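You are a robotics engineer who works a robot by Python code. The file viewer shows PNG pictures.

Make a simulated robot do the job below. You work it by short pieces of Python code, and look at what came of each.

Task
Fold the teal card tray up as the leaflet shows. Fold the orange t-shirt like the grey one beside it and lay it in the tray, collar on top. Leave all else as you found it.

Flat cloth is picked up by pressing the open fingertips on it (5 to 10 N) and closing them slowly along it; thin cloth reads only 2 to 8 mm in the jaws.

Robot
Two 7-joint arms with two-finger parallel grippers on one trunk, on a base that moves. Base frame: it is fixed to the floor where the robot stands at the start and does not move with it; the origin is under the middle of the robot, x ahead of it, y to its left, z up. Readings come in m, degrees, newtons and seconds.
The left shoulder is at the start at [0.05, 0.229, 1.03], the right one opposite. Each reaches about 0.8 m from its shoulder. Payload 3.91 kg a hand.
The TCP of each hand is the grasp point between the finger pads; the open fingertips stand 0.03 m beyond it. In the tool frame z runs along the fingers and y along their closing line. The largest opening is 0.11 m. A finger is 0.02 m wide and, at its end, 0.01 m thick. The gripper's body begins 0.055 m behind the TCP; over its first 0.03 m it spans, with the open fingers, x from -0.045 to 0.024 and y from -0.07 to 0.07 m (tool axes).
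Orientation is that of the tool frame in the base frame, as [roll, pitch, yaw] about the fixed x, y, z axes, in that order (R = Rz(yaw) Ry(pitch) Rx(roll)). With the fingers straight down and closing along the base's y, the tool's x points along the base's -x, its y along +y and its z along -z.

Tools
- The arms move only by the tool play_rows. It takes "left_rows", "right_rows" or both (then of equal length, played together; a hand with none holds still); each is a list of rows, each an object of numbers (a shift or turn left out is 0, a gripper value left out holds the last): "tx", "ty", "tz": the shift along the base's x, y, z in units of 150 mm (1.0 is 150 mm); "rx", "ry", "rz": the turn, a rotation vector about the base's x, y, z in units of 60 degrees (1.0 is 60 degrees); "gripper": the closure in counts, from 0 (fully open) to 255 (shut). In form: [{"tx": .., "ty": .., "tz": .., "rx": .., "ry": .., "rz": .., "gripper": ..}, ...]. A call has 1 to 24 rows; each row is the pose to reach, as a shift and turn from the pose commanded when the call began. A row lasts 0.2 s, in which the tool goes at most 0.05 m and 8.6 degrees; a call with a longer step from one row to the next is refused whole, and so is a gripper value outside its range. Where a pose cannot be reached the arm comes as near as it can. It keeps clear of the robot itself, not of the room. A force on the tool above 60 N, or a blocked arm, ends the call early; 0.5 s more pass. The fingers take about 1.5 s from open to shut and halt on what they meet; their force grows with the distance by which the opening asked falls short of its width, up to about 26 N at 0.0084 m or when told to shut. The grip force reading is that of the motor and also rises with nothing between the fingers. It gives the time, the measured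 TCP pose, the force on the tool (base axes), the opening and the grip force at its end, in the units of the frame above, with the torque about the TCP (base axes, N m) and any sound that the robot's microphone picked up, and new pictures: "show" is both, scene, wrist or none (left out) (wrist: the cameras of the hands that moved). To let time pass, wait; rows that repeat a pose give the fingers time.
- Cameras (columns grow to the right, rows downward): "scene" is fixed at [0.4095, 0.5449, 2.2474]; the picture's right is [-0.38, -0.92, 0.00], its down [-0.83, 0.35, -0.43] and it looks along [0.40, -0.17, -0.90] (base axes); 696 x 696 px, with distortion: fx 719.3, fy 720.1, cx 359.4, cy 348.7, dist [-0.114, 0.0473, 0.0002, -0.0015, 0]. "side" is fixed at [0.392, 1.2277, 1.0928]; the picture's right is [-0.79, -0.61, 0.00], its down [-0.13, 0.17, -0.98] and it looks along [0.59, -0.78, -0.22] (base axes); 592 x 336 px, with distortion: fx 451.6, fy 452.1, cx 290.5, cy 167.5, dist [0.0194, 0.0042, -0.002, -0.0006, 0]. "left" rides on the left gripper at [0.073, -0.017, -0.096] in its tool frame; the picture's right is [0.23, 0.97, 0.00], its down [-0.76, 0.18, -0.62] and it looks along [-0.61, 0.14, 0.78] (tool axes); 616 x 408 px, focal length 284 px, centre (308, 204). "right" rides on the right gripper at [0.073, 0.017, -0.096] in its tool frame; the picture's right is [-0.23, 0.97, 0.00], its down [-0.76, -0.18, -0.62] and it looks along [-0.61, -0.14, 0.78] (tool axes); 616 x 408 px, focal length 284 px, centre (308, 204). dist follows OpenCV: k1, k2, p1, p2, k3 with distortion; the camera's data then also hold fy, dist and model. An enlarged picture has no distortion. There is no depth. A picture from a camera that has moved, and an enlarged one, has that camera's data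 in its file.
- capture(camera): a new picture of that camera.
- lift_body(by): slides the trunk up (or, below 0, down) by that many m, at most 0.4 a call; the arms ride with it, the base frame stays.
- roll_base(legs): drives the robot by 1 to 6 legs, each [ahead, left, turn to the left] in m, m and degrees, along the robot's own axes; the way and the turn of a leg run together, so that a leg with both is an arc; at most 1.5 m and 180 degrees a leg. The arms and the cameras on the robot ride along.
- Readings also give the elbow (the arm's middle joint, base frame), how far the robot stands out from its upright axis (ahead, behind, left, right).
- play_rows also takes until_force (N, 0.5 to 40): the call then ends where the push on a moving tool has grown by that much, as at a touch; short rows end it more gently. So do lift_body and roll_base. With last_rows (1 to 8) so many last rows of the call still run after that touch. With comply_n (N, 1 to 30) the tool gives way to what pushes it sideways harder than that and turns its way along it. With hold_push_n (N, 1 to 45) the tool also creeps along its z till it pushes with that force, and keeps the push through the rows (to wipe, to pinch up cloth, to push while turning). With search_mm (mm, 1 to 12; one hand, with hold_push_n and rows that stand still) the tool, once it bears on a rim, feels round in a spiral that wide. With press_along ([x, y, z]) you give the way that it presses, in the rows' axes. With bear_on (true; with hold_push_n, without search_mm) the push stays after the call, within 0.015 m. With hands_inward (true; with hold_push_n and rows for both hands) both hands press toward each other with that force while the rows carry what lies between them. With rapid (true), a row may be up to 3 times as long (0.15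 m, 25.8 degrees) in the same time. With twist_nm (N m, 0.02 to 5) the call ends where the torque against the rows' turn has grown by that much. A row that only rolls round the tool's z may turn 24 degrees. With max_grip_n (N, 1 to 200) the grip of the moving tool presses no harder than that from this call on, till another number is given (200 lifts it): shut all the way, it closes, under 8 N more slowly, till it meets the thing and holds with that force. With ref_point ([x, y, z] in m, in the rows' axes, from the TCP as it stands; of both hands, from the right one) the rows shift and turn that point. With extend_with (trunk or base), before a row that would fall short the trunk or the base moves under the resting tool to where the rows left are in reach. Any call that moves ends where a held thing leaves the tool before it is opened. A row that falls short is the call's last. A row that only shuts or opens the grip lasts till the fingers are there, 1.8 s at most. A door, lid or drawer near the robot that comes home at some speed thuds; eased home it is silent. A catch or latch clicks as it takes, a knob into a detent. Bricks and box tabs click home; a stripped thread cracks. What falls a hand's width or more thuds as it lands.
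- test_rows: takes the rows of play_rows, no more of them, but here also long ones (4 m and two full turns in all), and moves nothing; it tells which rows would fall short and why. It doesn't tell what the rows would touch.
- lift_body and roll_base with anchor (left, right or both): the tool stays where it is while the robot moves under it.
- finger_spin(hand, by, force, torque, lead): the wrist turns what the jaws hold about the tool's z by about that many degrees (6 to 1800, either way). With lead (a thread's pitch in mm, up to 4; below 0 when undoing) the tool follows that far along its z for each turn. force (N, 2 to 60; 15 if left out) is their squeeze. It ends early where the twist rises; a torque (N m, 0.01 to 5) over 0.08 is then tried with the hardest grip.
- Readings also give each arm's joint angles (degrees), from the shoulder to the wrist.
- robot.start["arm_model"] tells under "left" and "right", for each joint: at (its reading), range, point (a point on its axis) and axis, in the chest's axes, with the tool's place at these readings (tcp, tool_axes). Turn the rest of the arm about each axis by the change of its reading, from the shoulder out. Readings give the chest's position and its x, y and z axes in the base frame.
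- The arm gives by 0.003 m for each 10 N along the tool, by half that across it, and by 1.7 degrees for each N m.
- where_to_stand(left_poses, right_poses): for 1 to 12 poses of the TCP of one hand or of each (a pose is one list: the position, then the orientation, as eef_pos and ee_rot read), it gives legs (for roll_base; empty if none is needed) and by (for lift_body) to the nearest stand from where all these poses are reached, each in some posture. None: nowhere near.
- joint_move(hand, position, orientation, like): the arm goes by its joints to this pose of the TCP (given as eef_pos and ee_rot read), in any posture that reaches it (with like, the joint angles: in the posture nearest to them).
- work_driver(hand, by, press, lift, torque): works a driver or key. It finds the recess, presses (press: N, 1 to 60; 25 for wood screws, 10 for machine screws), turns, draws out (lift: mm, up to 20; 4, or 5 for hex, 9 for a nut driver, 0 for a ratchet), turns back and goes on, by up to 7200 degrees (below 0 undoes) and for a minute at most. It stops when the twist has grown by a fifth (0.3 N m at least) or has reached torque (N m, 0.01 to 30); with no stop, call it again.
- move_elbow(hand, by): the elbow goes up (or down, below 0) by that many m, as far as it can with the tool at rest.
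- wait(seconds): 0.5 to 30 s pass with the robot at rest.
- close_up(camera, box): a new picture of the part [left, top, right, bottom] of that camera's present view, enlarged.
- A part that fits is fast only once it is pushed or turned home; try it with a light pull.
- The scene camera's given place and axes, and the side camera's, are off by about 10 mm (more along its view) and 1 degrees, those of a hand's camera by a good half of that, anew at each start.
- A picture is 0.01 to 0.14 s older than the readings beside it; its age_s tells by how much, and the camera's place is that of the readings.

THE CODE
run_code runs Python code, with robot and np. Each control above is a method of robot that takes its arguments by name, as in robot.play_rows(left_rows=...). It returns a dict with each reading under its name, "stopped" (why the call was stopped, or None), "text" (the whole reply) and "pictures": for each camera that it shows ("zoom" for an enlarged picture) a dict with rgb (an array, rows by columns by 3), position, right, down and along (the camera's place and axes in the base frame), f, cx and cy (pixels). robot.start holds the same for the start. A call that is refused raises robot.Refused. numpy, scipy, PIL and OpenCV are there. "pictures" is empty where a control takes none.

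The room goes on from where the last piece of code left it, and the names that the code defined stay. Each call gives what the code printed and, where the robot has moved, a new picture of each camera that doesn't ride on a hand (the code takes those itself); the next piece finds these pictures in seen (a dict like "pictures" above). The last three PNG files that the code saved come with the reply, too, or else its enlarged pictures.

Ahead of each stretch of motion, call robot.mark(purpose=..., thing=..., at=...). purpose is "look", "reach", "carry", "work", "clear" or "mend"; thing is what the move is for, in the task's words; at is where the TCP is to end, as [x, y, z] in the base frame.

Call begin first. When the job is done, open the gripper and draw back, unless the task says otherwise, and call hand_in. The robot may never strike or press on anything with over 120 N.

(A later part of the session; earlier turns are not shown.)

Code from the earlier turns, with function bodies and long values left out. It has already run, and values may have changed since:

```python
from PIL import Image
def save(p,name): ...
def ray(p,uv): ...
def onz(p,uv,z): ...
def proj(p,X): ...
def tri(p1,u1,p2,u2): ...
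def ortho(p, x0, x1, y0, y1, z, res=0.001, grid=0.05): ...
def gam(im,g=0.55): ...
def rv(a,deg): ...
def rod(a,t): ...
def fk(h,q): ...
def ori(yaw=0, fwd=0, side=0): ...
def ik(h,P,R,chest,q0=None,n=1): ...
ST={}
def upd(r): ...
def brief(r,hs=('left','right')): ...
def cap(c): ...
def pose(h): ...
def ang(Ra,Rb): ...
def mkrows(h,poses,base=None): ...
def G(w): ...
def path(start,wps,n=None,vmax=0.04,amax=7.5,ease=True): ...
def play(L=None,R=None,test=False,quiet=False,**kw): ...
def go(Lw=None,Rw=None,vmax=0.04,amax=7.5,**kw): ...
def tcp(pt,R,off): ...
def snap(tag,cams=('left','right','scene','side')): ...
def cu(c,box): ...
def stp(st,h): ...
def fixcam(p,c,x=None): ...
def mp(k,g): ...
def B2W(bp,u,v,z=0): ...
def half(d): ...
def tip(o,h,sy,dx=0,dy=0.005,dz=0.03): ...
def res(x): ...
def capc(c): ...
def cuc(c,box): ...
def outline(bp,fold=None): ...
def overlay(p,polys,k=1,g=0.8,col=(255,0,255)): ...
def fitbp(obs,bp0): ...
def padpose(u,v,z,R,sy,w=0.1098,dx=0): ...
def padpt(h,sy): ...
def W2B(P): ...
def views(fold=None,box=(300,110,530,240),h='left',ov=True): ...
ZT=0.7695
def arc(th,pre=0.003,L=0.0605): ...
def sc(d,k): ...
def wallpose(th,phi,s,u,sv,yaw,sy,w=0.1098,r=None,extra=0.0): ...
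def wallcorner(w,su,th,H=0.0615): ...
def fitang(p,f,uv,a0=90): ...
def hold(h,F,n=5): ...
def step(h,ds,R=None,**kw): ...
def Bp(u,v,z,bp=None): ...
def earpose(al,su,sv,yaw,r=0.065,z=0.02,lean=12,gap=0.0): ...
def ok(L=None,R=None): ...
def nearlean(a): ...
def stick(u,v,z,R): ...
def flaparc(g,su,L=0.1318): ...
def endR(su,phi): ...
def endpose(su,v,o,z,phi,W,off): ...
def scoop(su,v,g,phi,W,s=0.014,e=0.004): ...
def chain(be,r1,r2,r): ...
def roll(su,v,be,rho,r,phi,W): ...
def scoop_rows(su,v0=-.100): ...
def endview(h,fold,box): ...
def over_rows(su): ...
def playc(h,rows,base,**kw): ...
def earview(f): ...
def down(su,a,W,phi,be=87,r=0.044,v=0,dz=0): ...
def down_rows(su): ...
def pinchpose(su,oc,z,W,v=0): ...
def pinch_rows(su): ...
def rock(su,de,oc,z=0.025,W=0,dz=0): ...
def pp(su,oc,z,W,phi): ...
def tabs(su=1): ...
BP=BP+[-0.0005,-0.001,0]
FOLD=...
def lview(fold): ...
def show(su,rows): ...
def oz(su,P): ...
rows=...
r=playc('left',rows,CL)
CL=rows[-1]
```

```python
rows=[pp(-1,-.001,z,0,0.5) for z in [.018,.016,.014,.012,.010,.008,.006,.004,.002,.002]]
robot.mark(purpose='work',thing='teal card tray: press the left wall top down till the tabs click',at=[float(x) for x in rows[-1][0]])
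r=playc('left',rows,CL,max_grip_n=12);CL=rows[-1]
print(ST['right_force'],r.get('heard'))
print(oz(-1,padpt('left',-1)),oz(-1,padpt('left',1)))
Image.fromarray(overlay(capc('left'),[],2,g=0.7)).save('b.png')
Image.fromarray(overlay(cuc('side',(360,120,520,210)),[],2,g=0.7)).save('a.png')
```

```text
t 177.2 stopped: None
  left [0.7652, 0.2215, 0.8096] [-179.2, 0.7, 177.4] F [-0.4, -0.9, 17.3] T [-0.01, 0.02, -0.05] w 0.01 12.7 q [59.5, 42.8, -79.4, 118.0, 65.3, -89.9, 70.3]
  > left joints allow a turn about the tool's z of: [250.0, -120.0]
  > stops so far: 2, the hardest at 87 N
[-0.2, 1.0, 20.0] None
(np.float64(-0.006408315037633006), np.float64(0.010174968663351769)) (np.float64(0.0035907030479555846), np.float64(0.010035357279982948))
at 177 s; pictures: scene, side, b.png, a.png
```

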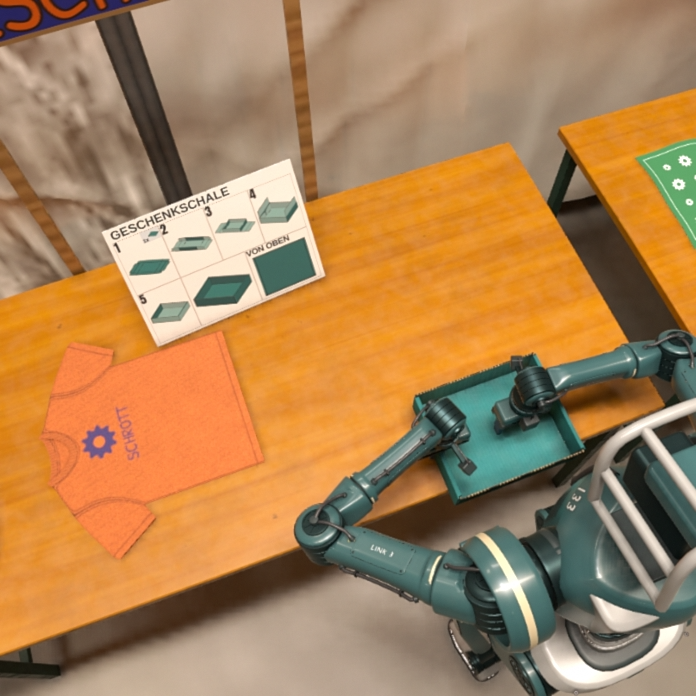

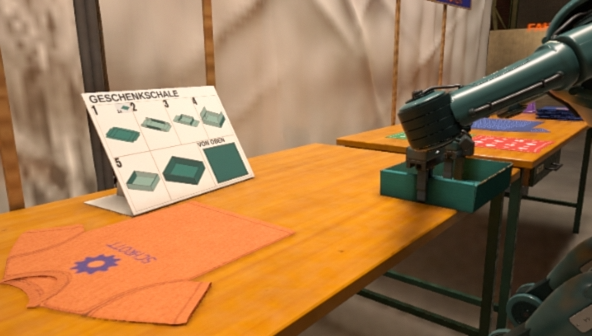

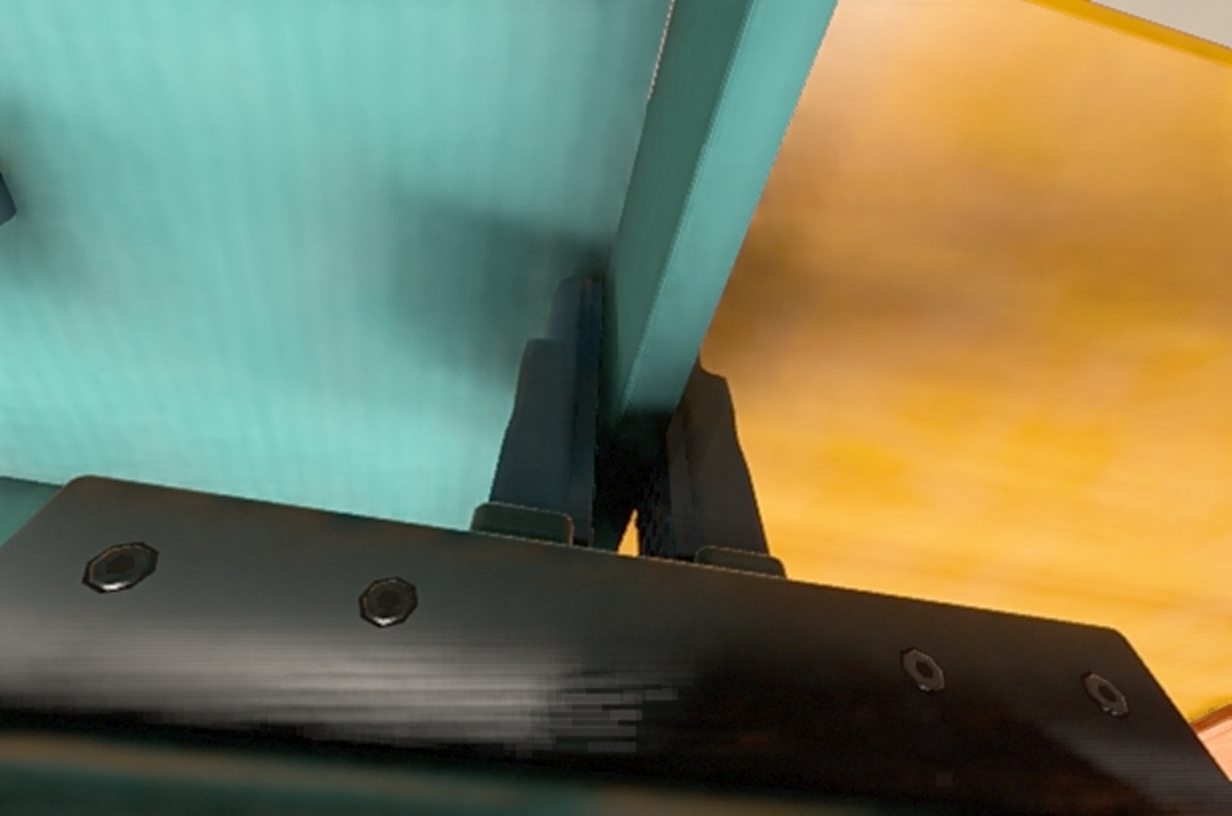

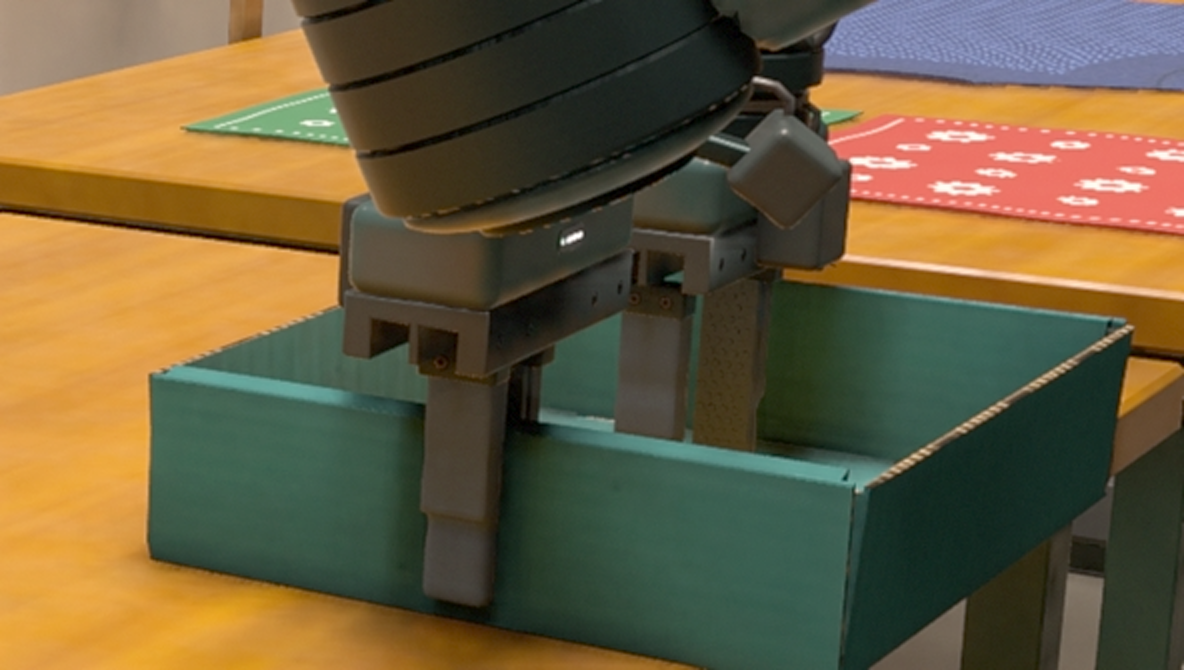

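```python
rows=[pp(-1,oc,z,0,0.5) for oc,z in [(-.0005,.001),(0,0),(0,-.001),(0,-.002),(0,-.003),(0,-.003),(0,-.003)]]
robot.mark(purpose='work',thing='teal card tray: press the left wall top down till the tabs click',at=[float(x) for x in rows[-1][0]])
r=playc('left',rows,CL);CL=rows[-1]
print(ST['right_force'],r.get('heard'))
print(oz(-1,padpt('left',-1)),oz(-1,padpt('left',1)))
Image.fromarray(overlay(capc('left'),[],2,g=0.7)).save('b.png')
Image.fromarray(overlay(cuc('side',(360,120,520,210)),[],2,g=0.7)).save('a.png')
```

```text
t 178.6 stopped: None
  left [0.7645, 0.2227, 0.8049] [-179.5, 0.7, 177.2] F [-0.7, -2.4, 16.9] T [-0.1, -0.02, -0.03] w 0.0099 11.7 q [59.1, 42.6, -79.8, 117.5, 64.7, -89.6, 70.0]
  > left joints allow a turn about the tool's z of: [250.0, -120.0]
  > stops so far: 2, the hardest at 87 N
[-0.4, 1.5, 19.1] None
(np.float64(-0.005036844971499949), np.float64(0.005446574259969084)) (np.float64(0.004862753765398242), np.float64(0.005360188006051869))
at 179 s; pictures: scene, side, b.png, a.png
```

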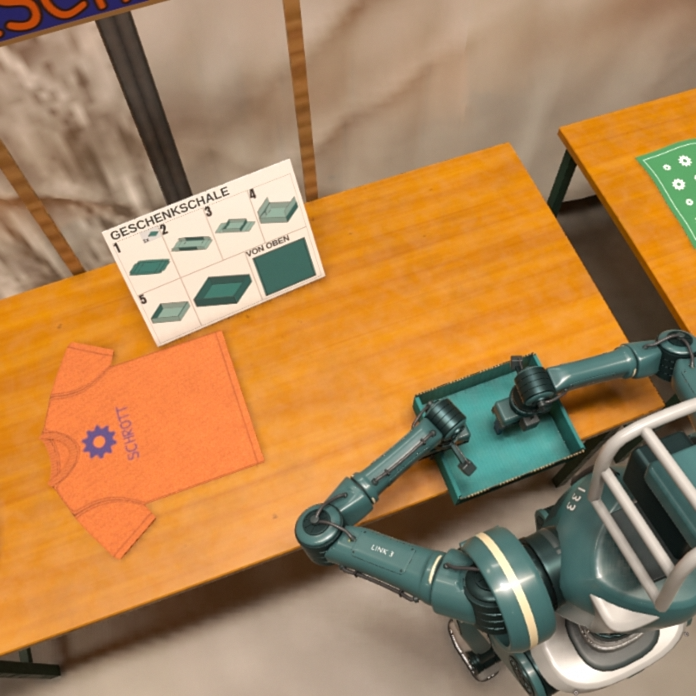

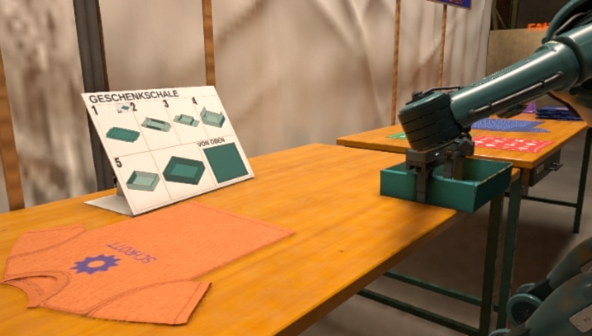

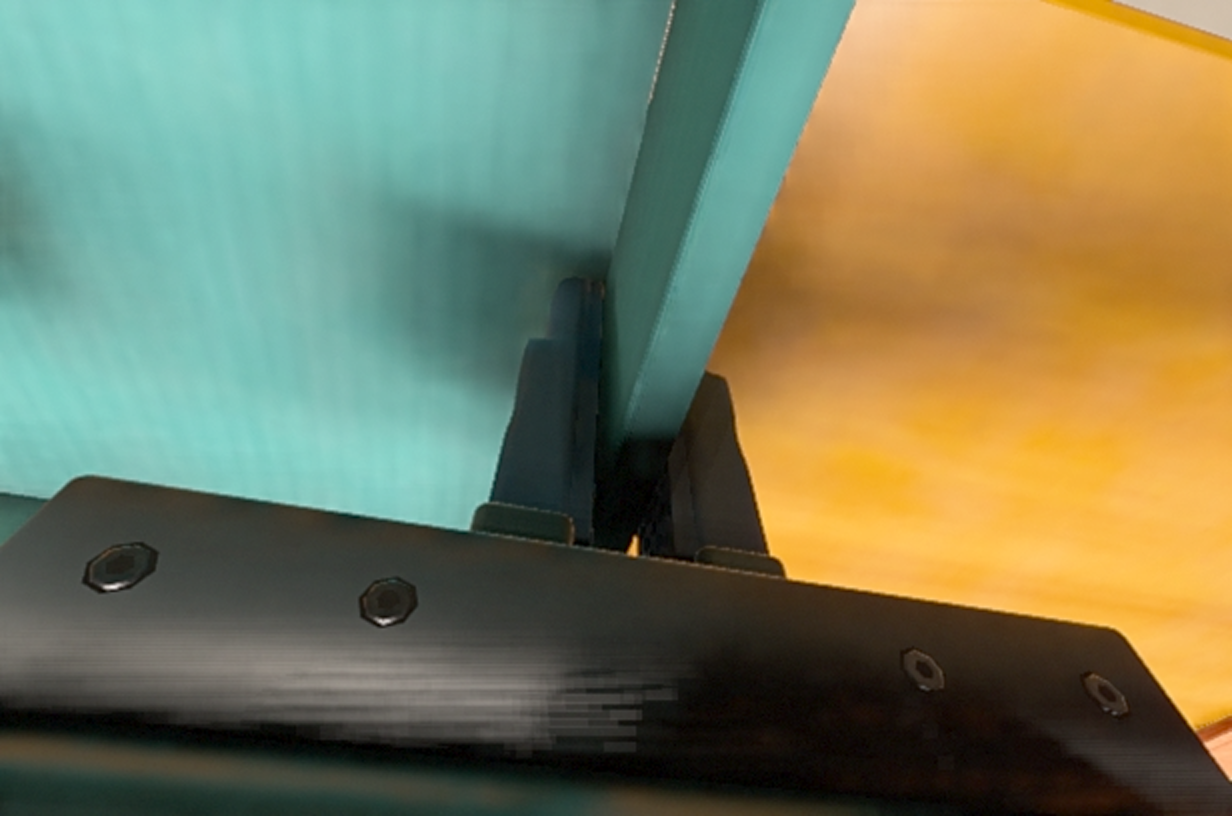

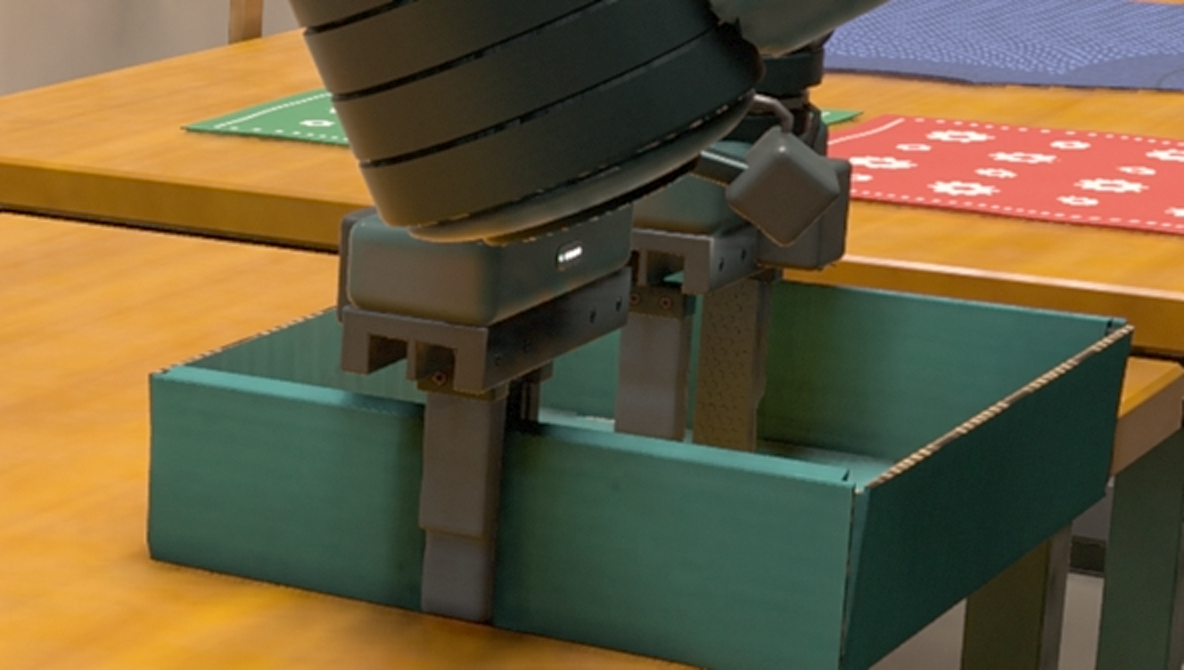

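```python
Image.fromarray(overlay(cuc('left',(290,0,380,70)),[],1.5,g=0.7)).save('a.png')
p=capc('right')
Image.fromarray(overlay(p,[],2,g=0.7)).save('b.png')
Image.fromarray(overlay(cuc('side',(385,155,485,215)),[],2,g=0.6)).save('c.png')
print(proj(p,[Bp(-0.133,0.06,0.002),Bp(-0.133,-0.06,0.002),Bp(0.133,0.06,0.002),Bp(0.133,-0.06,0.002)]))
```

```text
[[-81.7325 119.7329]
 [ 93.1998 275.312 ]
 [535.2781 -49.8847]
 [481.9808 213.7508]]
at 179 s; pictures: a.png, b.png, c.png
```

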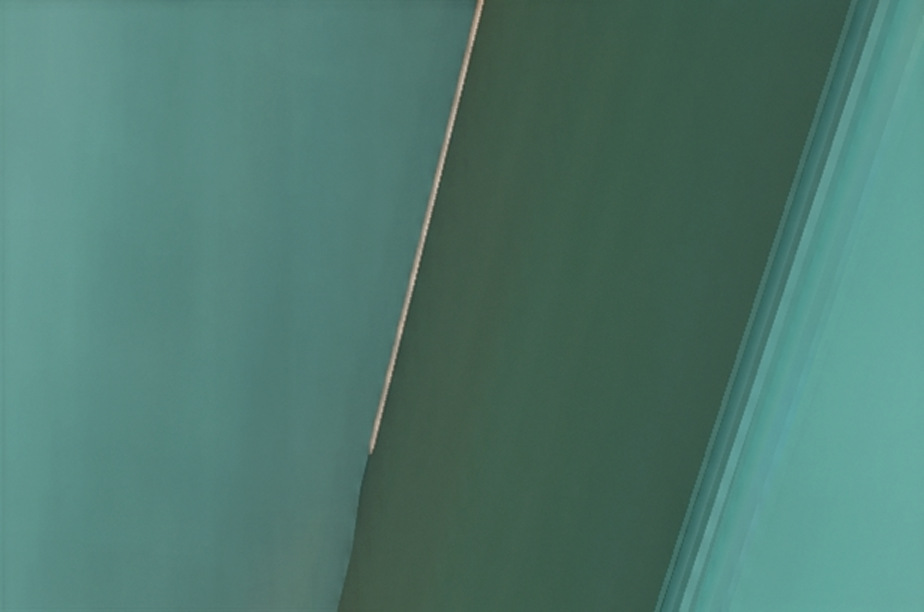

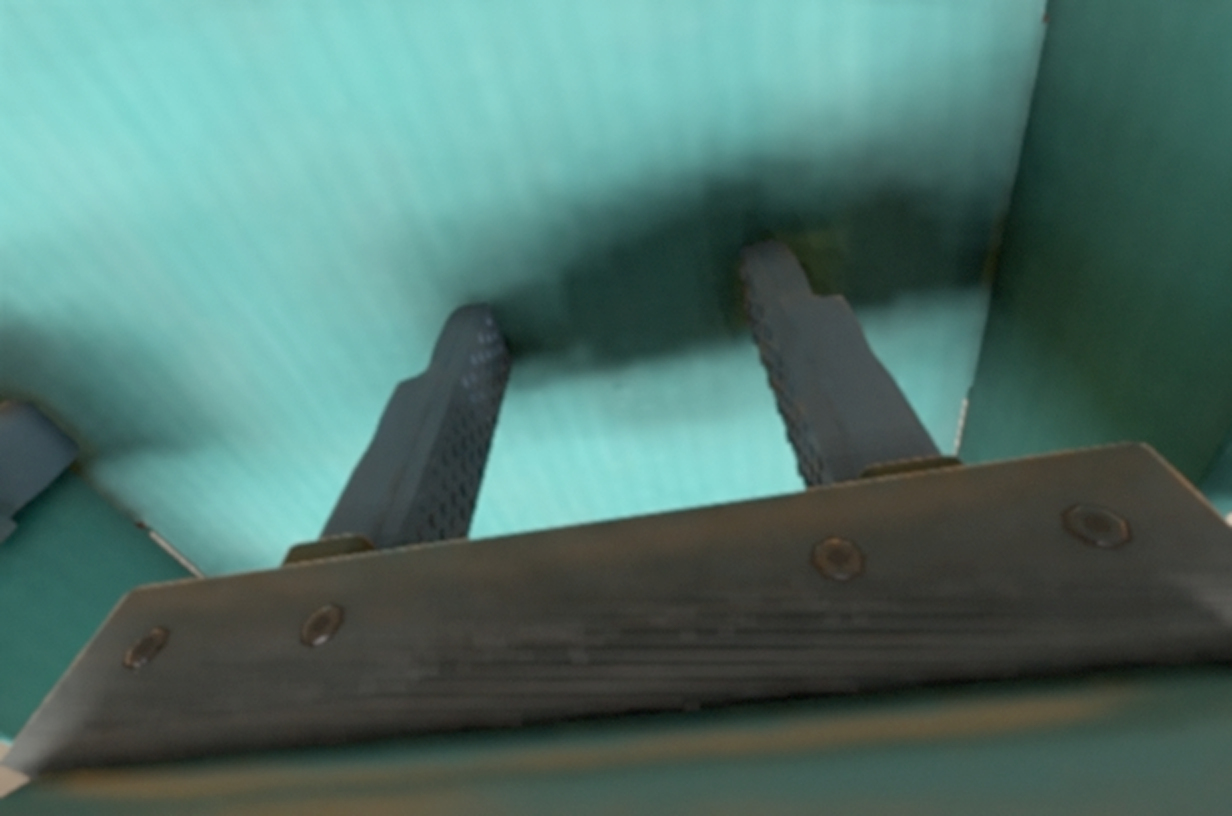

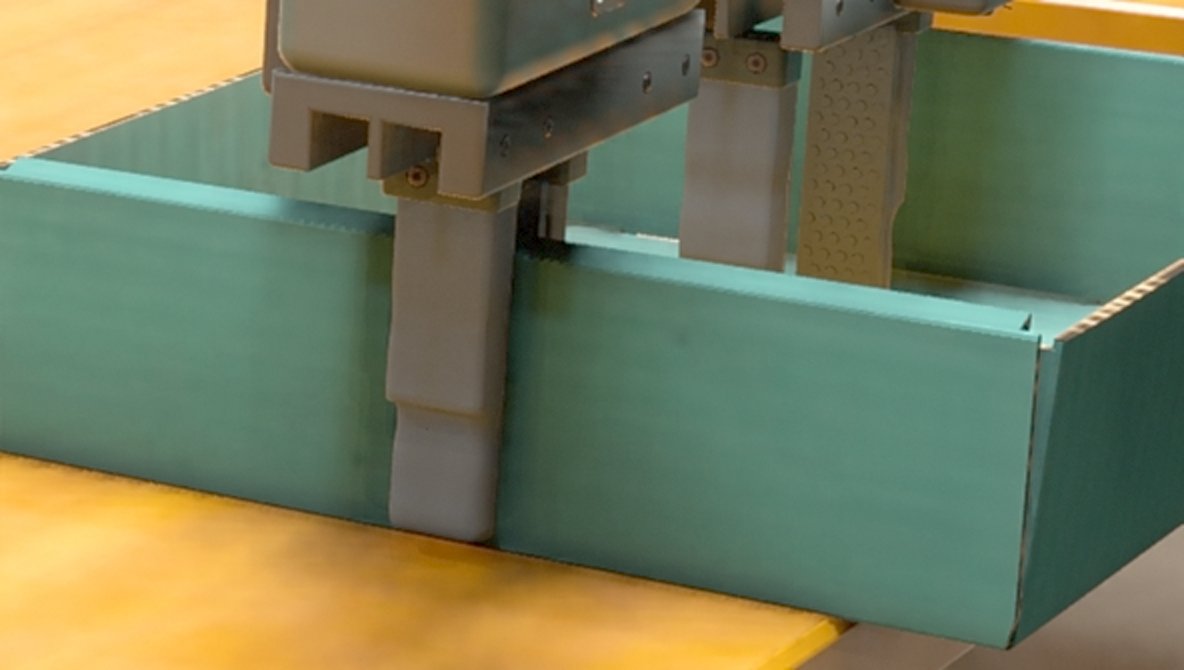

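```python
Image.fromarray(overlay(cuc('right',(35,225,125,295)),[],1.5,g=0.6)).save('a.png')
Image.fromarray(overlay(cuc('right',(440,170,530,235)),[],1.5,g=0.6)).save('b.png')
Image.fromarray(overlay(cuc('scene',[405,385,485,505]),[],1.5,g=0.7)).save('c.png')
```

```text
at 179 s; pictures: a.png, b.png, c.png
```

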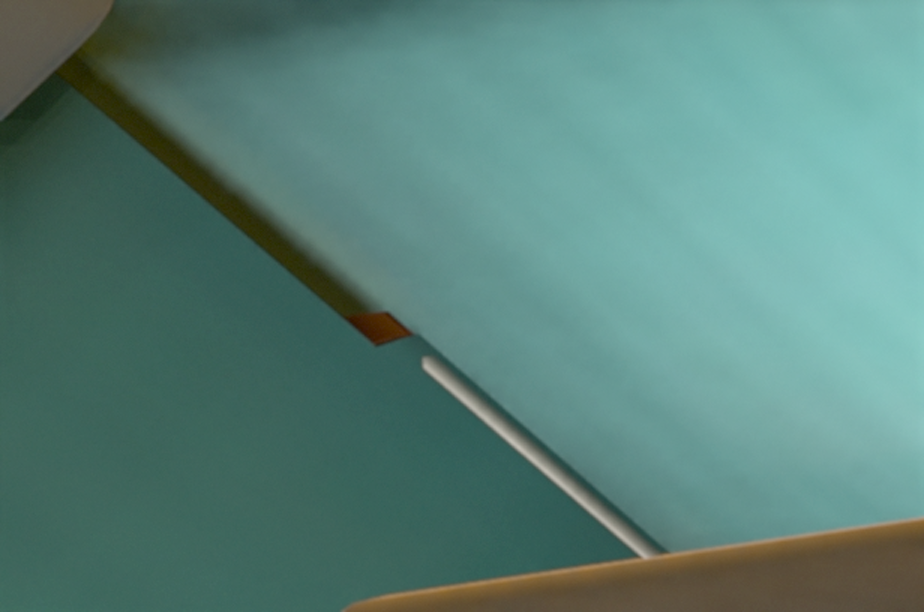

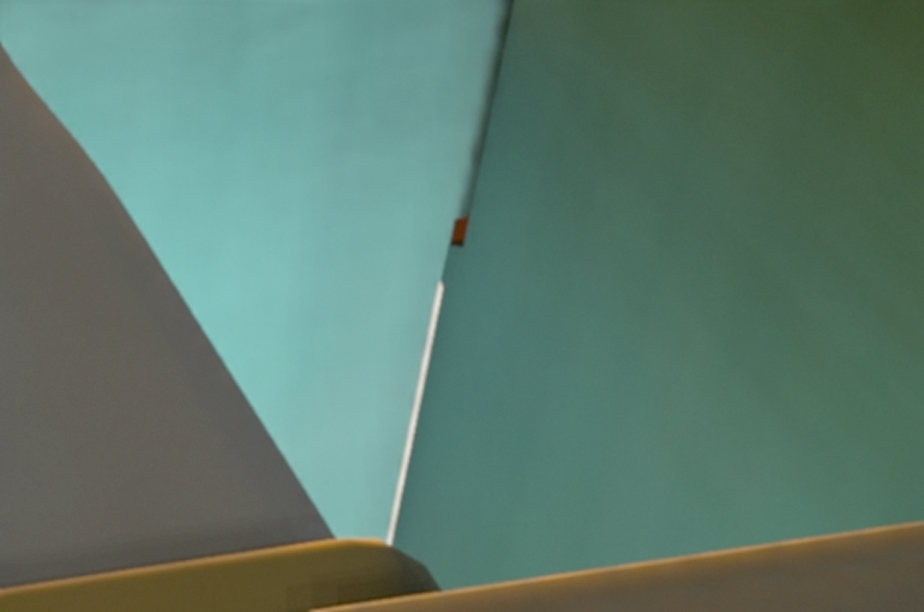

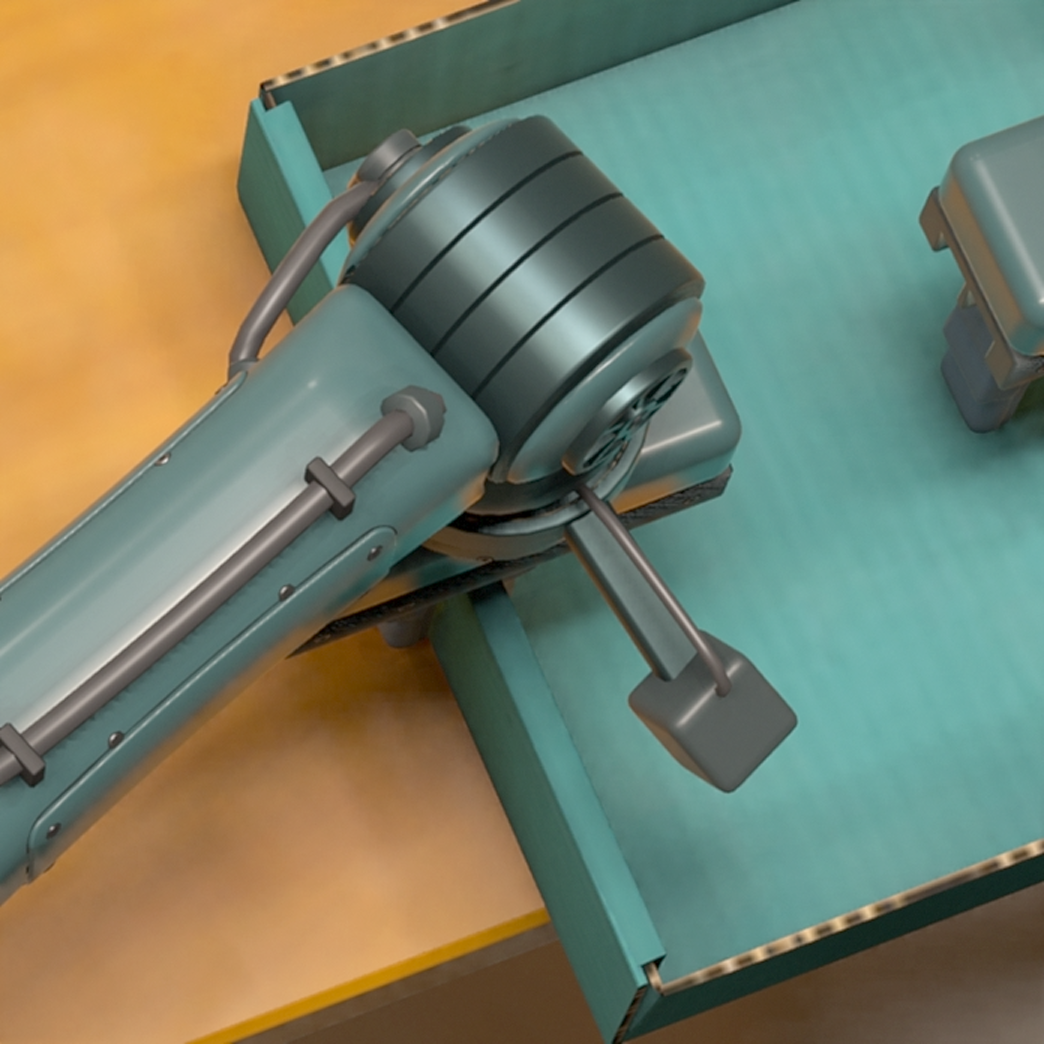

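```python
rows=[pp(-1,oc,z,0,ph) for oc,z,ph in [(0,0,0.5),(0,.003,0.3),(0,.005,0),(0,.006,-0.5),(0.0003,.0065,-1),(0.0003,.0065,-1),(0.0003,.0065,-1),(0.0003,.0065,-1)]]
robot.mark(purpose='work',thing='teal card tray: press the left inner wall out against the ears',at=[float(x) for x in rows[-1][0]])
r=playc('left',rows,CL,max_grip_n=200);CL=rows[-1]
print(ST['right_force'],r.get('heard'))
print(oz(-1,padpt('left',-1)),oz(-1,padpt('left',1)))
Image.fromarray(overlay(cuc('right',(35,225,125,295)),[],1.5,g=0.6)).save('a.png')
```

```text
t 180.3 stopped: None
  left [0.7644, 0.223, 0.8047] [179.8, 0.6, 177.1] F [0.2, -4.7, 0.1] T [-0.34, -0.41, 0.05] w 0.0088 26.6 q [59.3, 42.2, -80.1, 117.5, 64.3, -90.5, 70.6]
  > left joints allow a turn about the tool's z of: [250.0, -120.0]
  > stops so far: 2, the hardest at 87 N
[-1.1, 1.5, 18.7] None
(np.float64(-0.003825912131664777), np.float64(0.0051864696551888745)) (np.float64(0.00497397003944014), np.float64(0.005217185703370153))
at 180 s; pictures: scene, side, a.png
```

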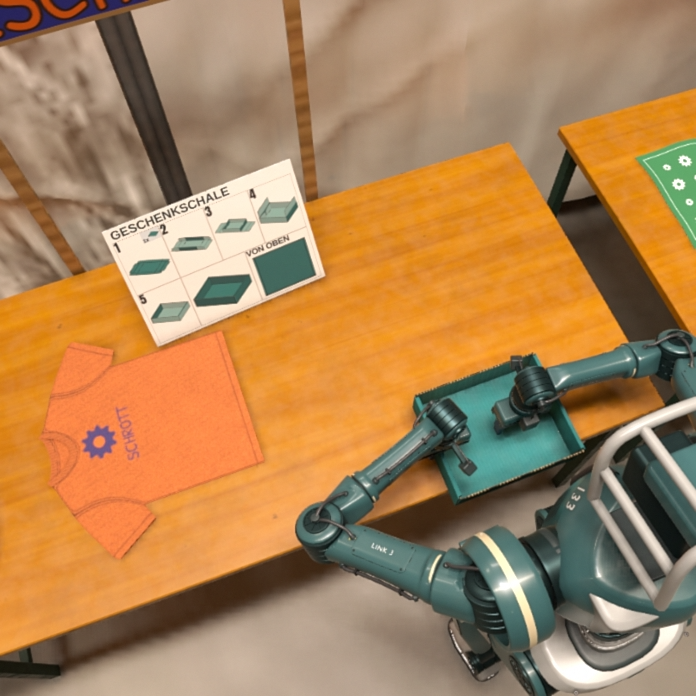

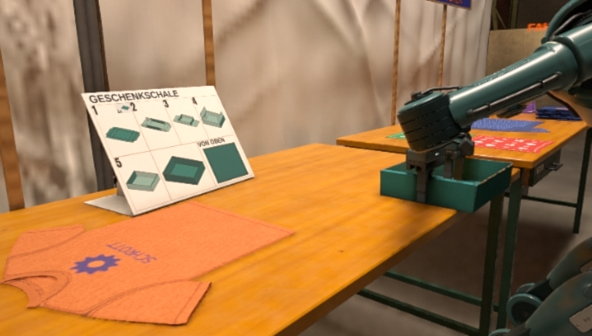

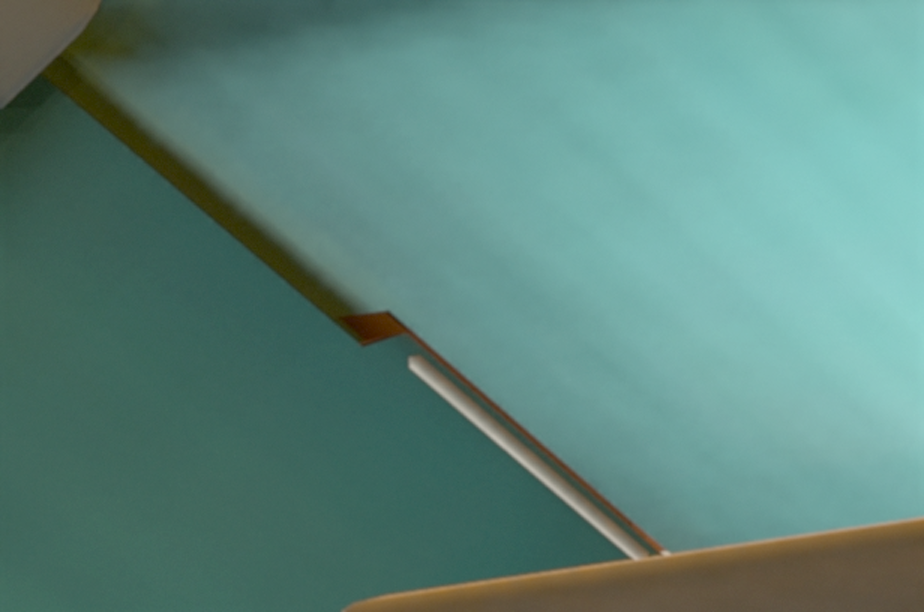

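```python
rows=[pp(-1,0.0003,z,0,-0.8) for z in [.0065,.0045,.0025,.0005,-.0015,-.003,-.0045,-.0055,-.0055,-.0055]]
robot.mark(purpose='work',thing='teal card tray: press the left wall top down till the tabs click',at=[float(x) for x in rows[-1][0]])
r=playc('left',rows,CL,max_grip_n=13);CL=rows[-1]
print(ST['right_force'],r.get('heard'))
print(oz(-1,padpt('left',-1)),oz(-1,padpt('left',1)))
Image.fromarray(overlay(cuc('right',(35,225,125,295)),[],1.5,g=0.6)).save('a.png')
```

```text
t 182.4 stopped: None
  left [0.7645, 0.2229, 0.8031] [179.4, 0.6, 177.1] F [-2.8, -2.1, 21.0] T [-0.17, -0.1, -0.01] w 0.0091 14.4 q [59.2, 41.9, -80.1, 117.1, 64.1, -90.7, 70.3]
  > left joints allow a turn about the tool's z of: [250.0, -120.0]
  > heard: click, click
  > stops so far: 2, the hardest at 87 N
[0.5, 1.8, 18.6] click, click
(np.float64(-0.0038614738248751446), np.float64(0.0035556457426427768)) (np.float64(0.005237963380077121), np.float64(0.0036509337531119845))
at 182 s; pictures: scene, side, a.png
```

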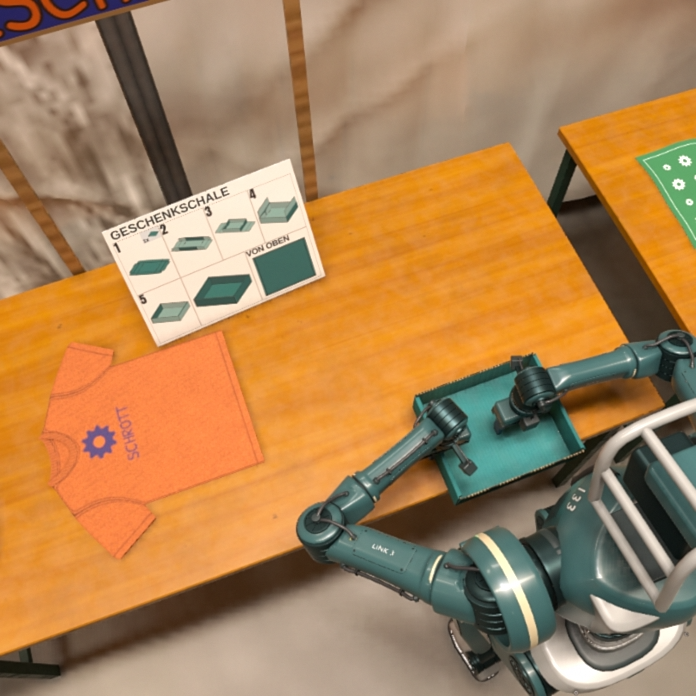

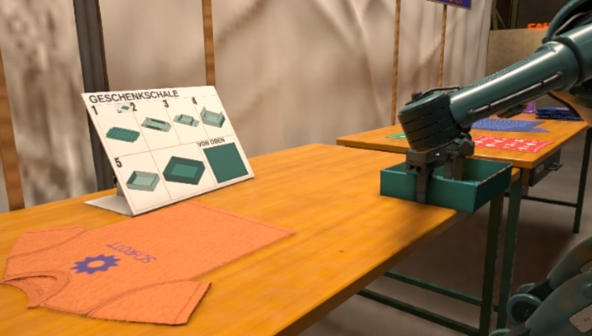

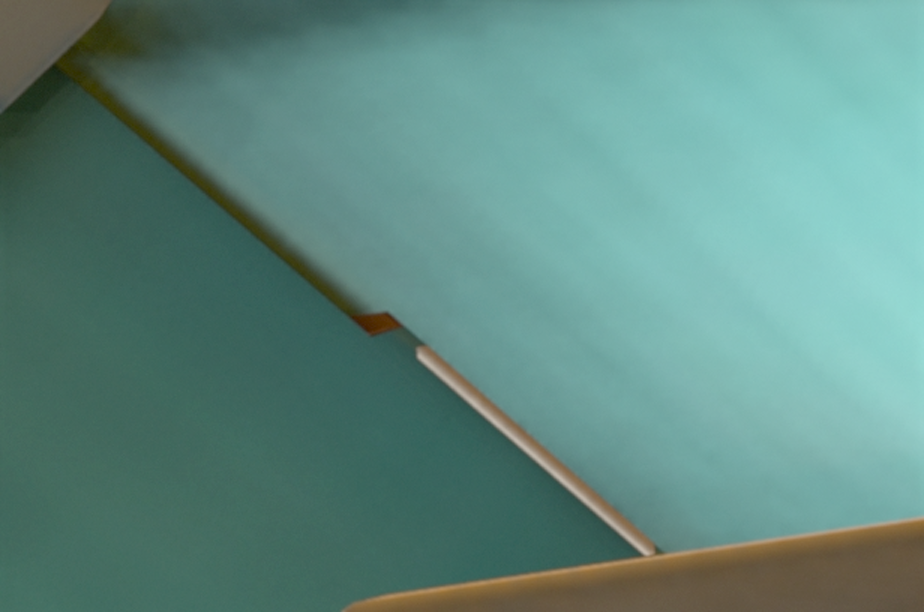

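```python
CR=(Bp(0.045,0,0.025),endR(1,0))
def play2(L,R,bL=None,bR=None,**kw):
    n=max(len(L),len(R));L=L+[L[-1]]*(n-len(L));R=R+[R[-1]]*(n-len(R))
    r=upd(robot.play_rows(left_rows=mkrows('left',L,None if bL is None else bL[:2]),right_rows=mkrows('right',R,None if bR is None else bR[:2]),**kw));brief(r);return r
BP0=BP.copy()
l0=pp(-1,0.0,0.0055,0,0)
dT=np.array([0.125,0.14,0])
L=[pp(-1,0.0003,0.0,0,-0.5),l0,l0,l0]+path(l0,[(l0[0]+dT,l0[1],255)],n=10)
r1=(CR[0]+[0,0,0.012],CR[1],G(0.06))
R=[r1]+path(r1,[(CR[0]+[0,0,0.10],CR[1],G(0.06)),(np.array([0.78,-0.04,0.97]),ori(-135),G(0.06)),(np.array([0.80,-0.10,0.98]),ori(-92),G(0.06))],n=13)
print(len(L),len(R));ok(L,R)
for a,b in zip(L,R): print(a[0].round(3),b[0].round(3))
```

```text
14 18
[0.763 0.223 0.799] [0.754 0.038 0.806]
[0.763 0.223 0.805] [0.754 0.038 0.836]
[0.763 0.223 0.805] [0.754 0.038 0.865]
[0.763 0.223 0.805] [0.754 0.038 0.889]
[0.772 0.233 0.805] [0.754 0.037 0.905]
[0.782 0.245 0.805] [0.756 0.031 0.92 ]
[0.795 0.259 0.805] [0.76  0.02  0.935]
[0.809 0.275 0.805] [0.765 0.005 0.948]
[0.825 0.293 0.805] [ 0.771 -0.012  0.959]
[0.841 0.31  0.805] [ 0.776 -0.029  0.966]
[0.855 0.326 0.805] [ 0.781 -0.042  0.971]
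[0.868 0.34  0.805] [ 0.784 -0.053  0.973]
[0.878 0.352 0.805] [ 0.788 -0.063  0.976]
[0.888 0.363 0.805] [ 0.791 -0.073  0.977]
at 182 s; pictures: scene, side
```

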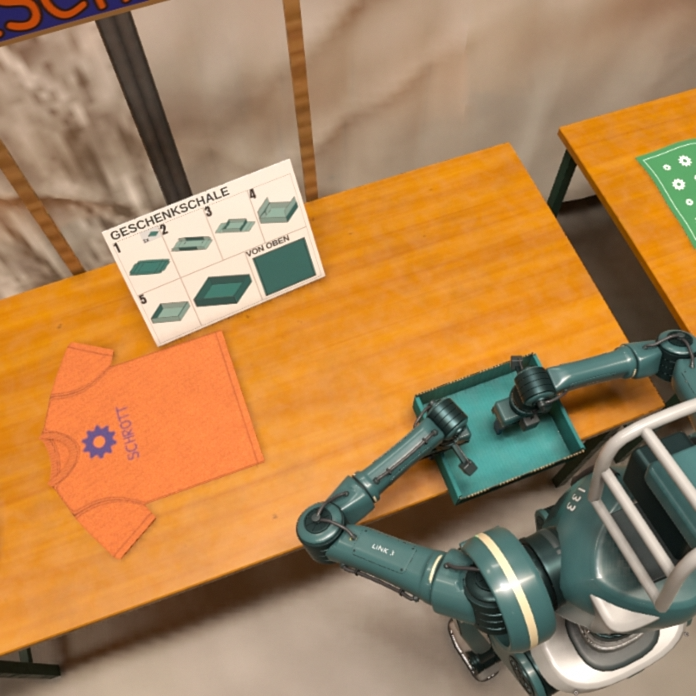

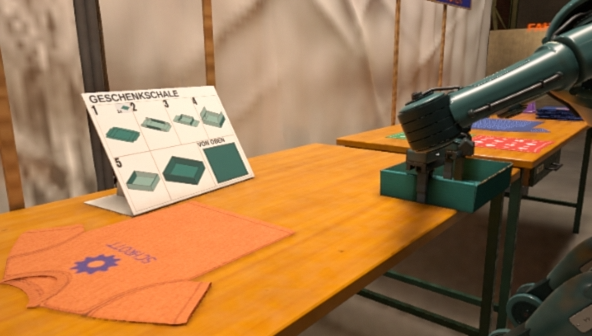

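```python
robot.mark(purpose='carry',thing='teal card tray: slide it back from the table edge',at=[float(x) for x in L[-1][0]])
r=play2(L,R,CL,CR);CL=L[-1]
BP=BP0+np.array([dT[0],dT[1],0])
FOLD=dict(N=88,F=88,NL=90,FL=90,NR=90,FR=90,R=90,R1=90,R2=90,L=90,L1=90,L2=90)
Image.fromarray(overlay(cuc('scene',[310,280,520,490]),outline(BP,FOLD),1.2,g=0.7)).save('c.png')
```

```text
t 187.0 stopped: None
  left [0.8886, 0.3643, 0.8034] [-180.0, 0.2, 177.2] F [0.0, -1.1, -0.5] T [-0.07, -0.08, 0.05] w 0.0091 14.2 q [62.5, 49.6, -74.4, 89.4, 72.6, -83.9, 35.4]
  right [0.8001, -0.0971, 0.981] [-179.8, -0.1, 87.7] F [-0.8, 1.0, -0.8] T [-0.02, 0.01, 0.02] w 0.0605 0.0 q [84.0, 47.2, -74.4, 115.5, -88.6, 101.9, -19.8]
  > left joints allow a turn about the tool's z of: [210.0, -140.0]
  > right joints allow a turn about the tool's z of: [190.0, -150.0]
  > stops so far: 2, the hardest at 87 N
at 187 s; pictures: scene, side, c.png
```

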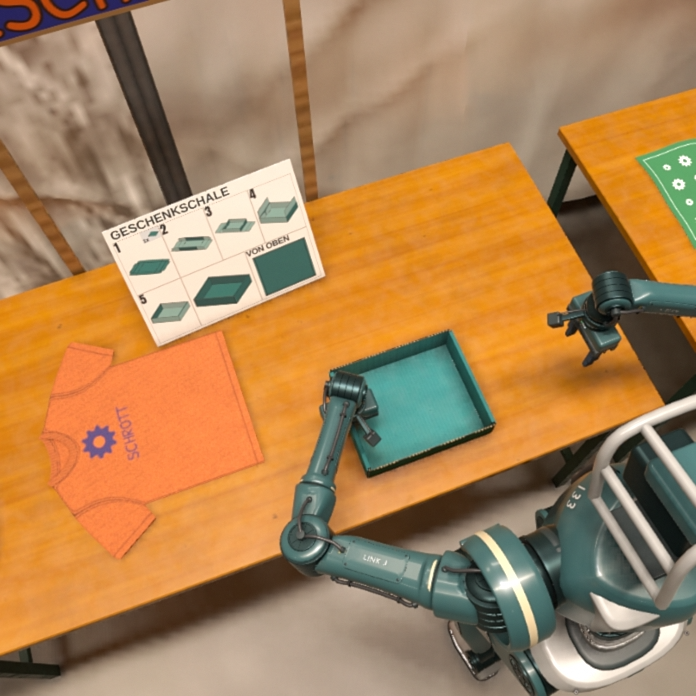

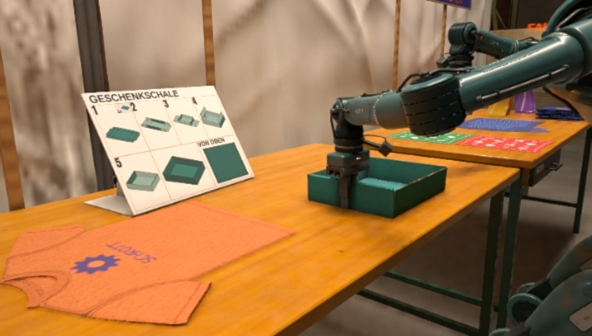

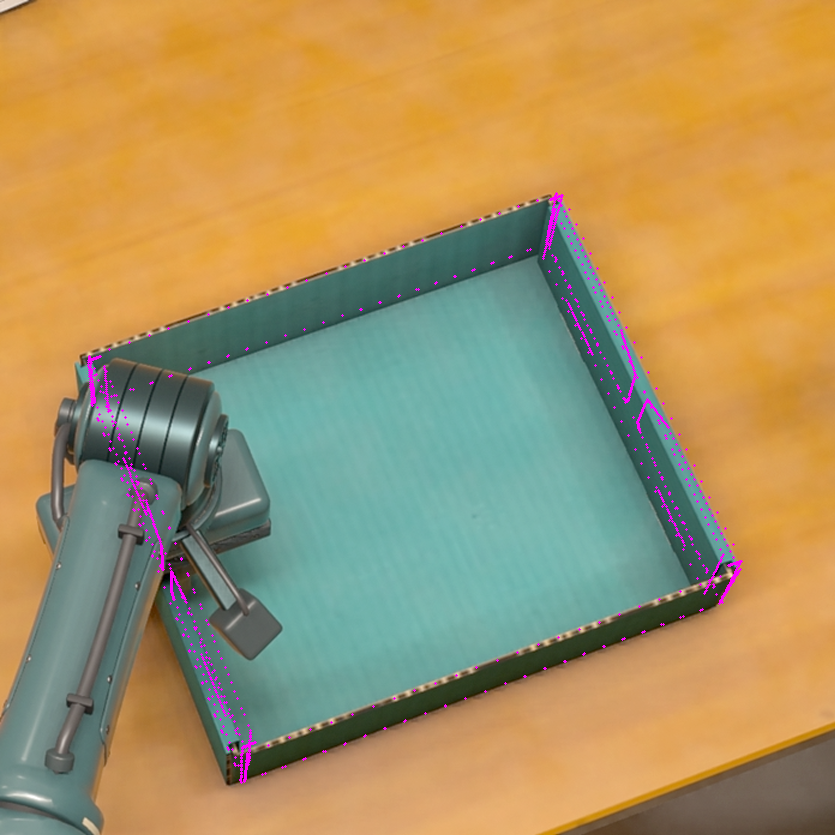

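```python
p=cuc('scene',[0,300,290,590]);SH0=p
im=ortho(p,0.70,1.40,0.45,1.20,ZT+0.003,res=0.0007,grid=0.05)
Image.fromarray(im).save('a.png')
print(ST['stands out'],ST['robot x, y, heading'],ST['chest position'],ST['trunk travel left (down, up)'])
print(proj(capc('scene'),[[0.392,1.2277,1.0928],[0.392,1.2277,0.0]]))
d=cuc('side',(0,180,320,336));Image.fromarray(overlay(d,[],2,g=0.9)).save('b.png')
```

```text
[0.537, 0.295, 0.521, 0.508] [0.3972, 0.0817, 0.1] [0.3992, 0.082, 1.1264] [-0.342, 0.161]
[[-99.0462 912.5112]
 [137.1138 794.0448]]
at 187 s; pictures: a.png, b.png
```

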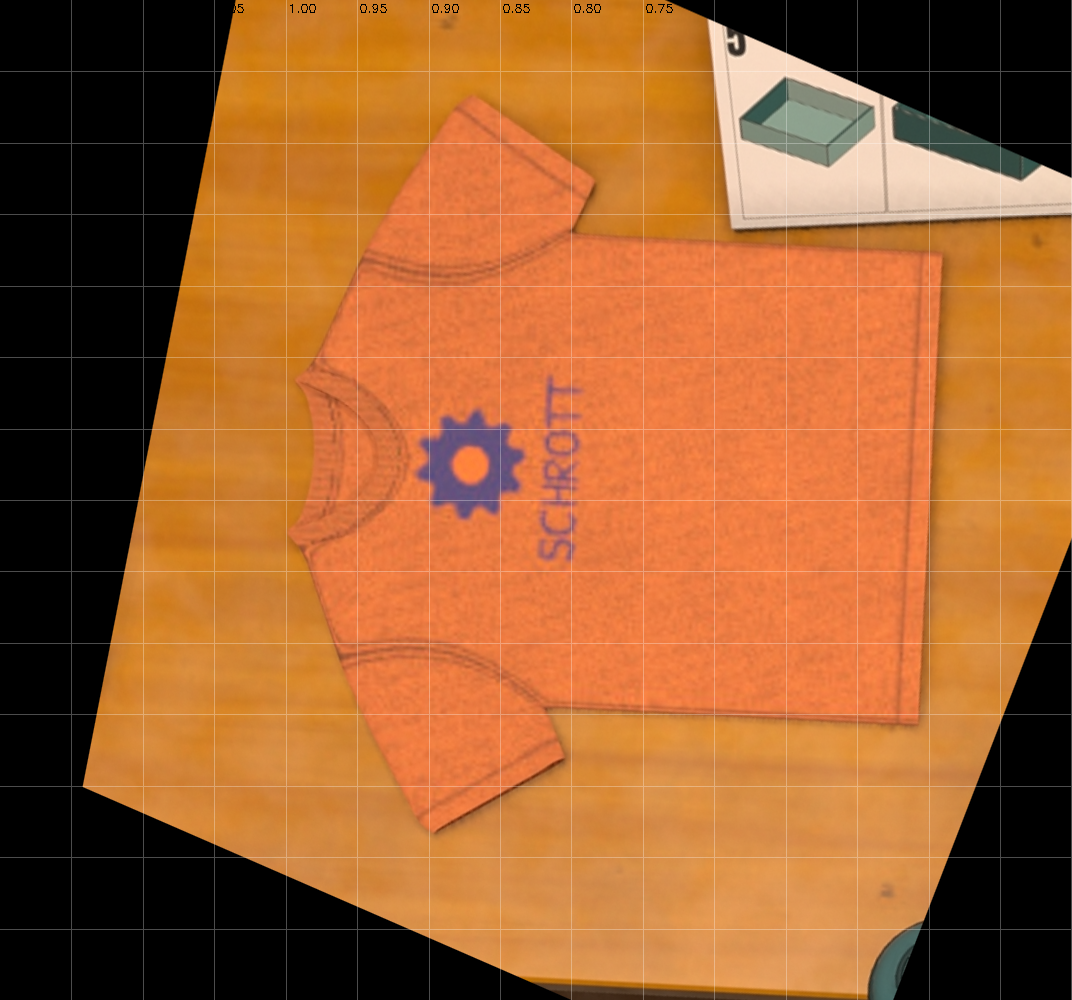

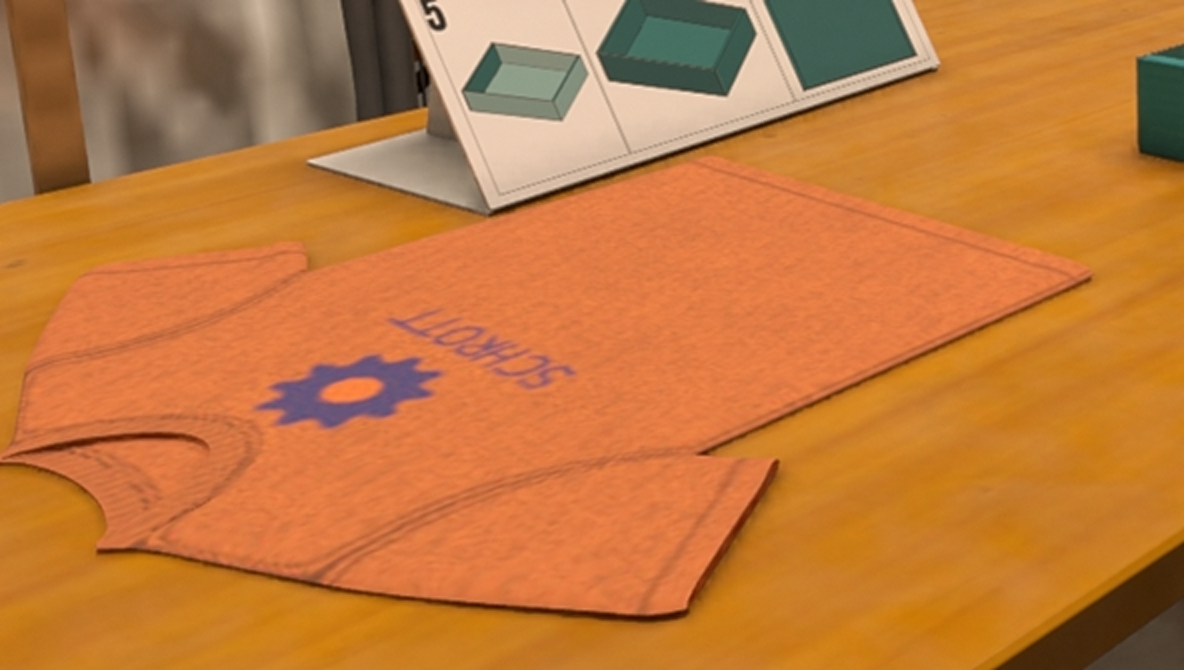

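```python
a0=(CL[0],CL[1],G(0.04))
L=[a0,a0,(CL[0]+[0,0,0.01],CL[1],G(0.04))]
L+=path(L[-1],[(CL[0]+[0,0,0.085],CL[1],G(0.05)),(np.array([0.875,0.375,0.99]),ori(15,8),G(0.07)),(np.array([0.87,0.385,1.06]),ori(45,12),G(0.07))])
ok(L)
robot.mark(purpose='clear',thing='teal card tray',at=[float(x) for x in L[-1][0]])
r=playc('left',L,CL,max_grip_n=200)
Image.fromarray(overlay(cuc('scene',[310,280,520,490]),[],1.2,g=0.7)).save('c.png')
Image.fromarray(overlay(capc('left'),[],2,g=0.9)).save('b.png')
Image.fromarray(overlay(cuc('side',(290,140,460,236)),[],2,g=0.7)).save('a.png')
```

```text
t 190.5 stopped: None
  left [0.8688, 0.3873, 1.0584] [179.7, 12.1, -134.9] F [0.1, -0.2, -0.9] T [-0.02, 0.01, -0.01] w 0.0704 0.1 q [96.2, 56.2, -76.9, 102.6, 84.9, -107.5, 89.2]
  > left joints allow a turn about the tool's z of: [260.0, -80.0]
  > stops so far: 2, the hardest at 87 N
at 191 s; pictures: scene, side, c.png, b.png, a.png
```

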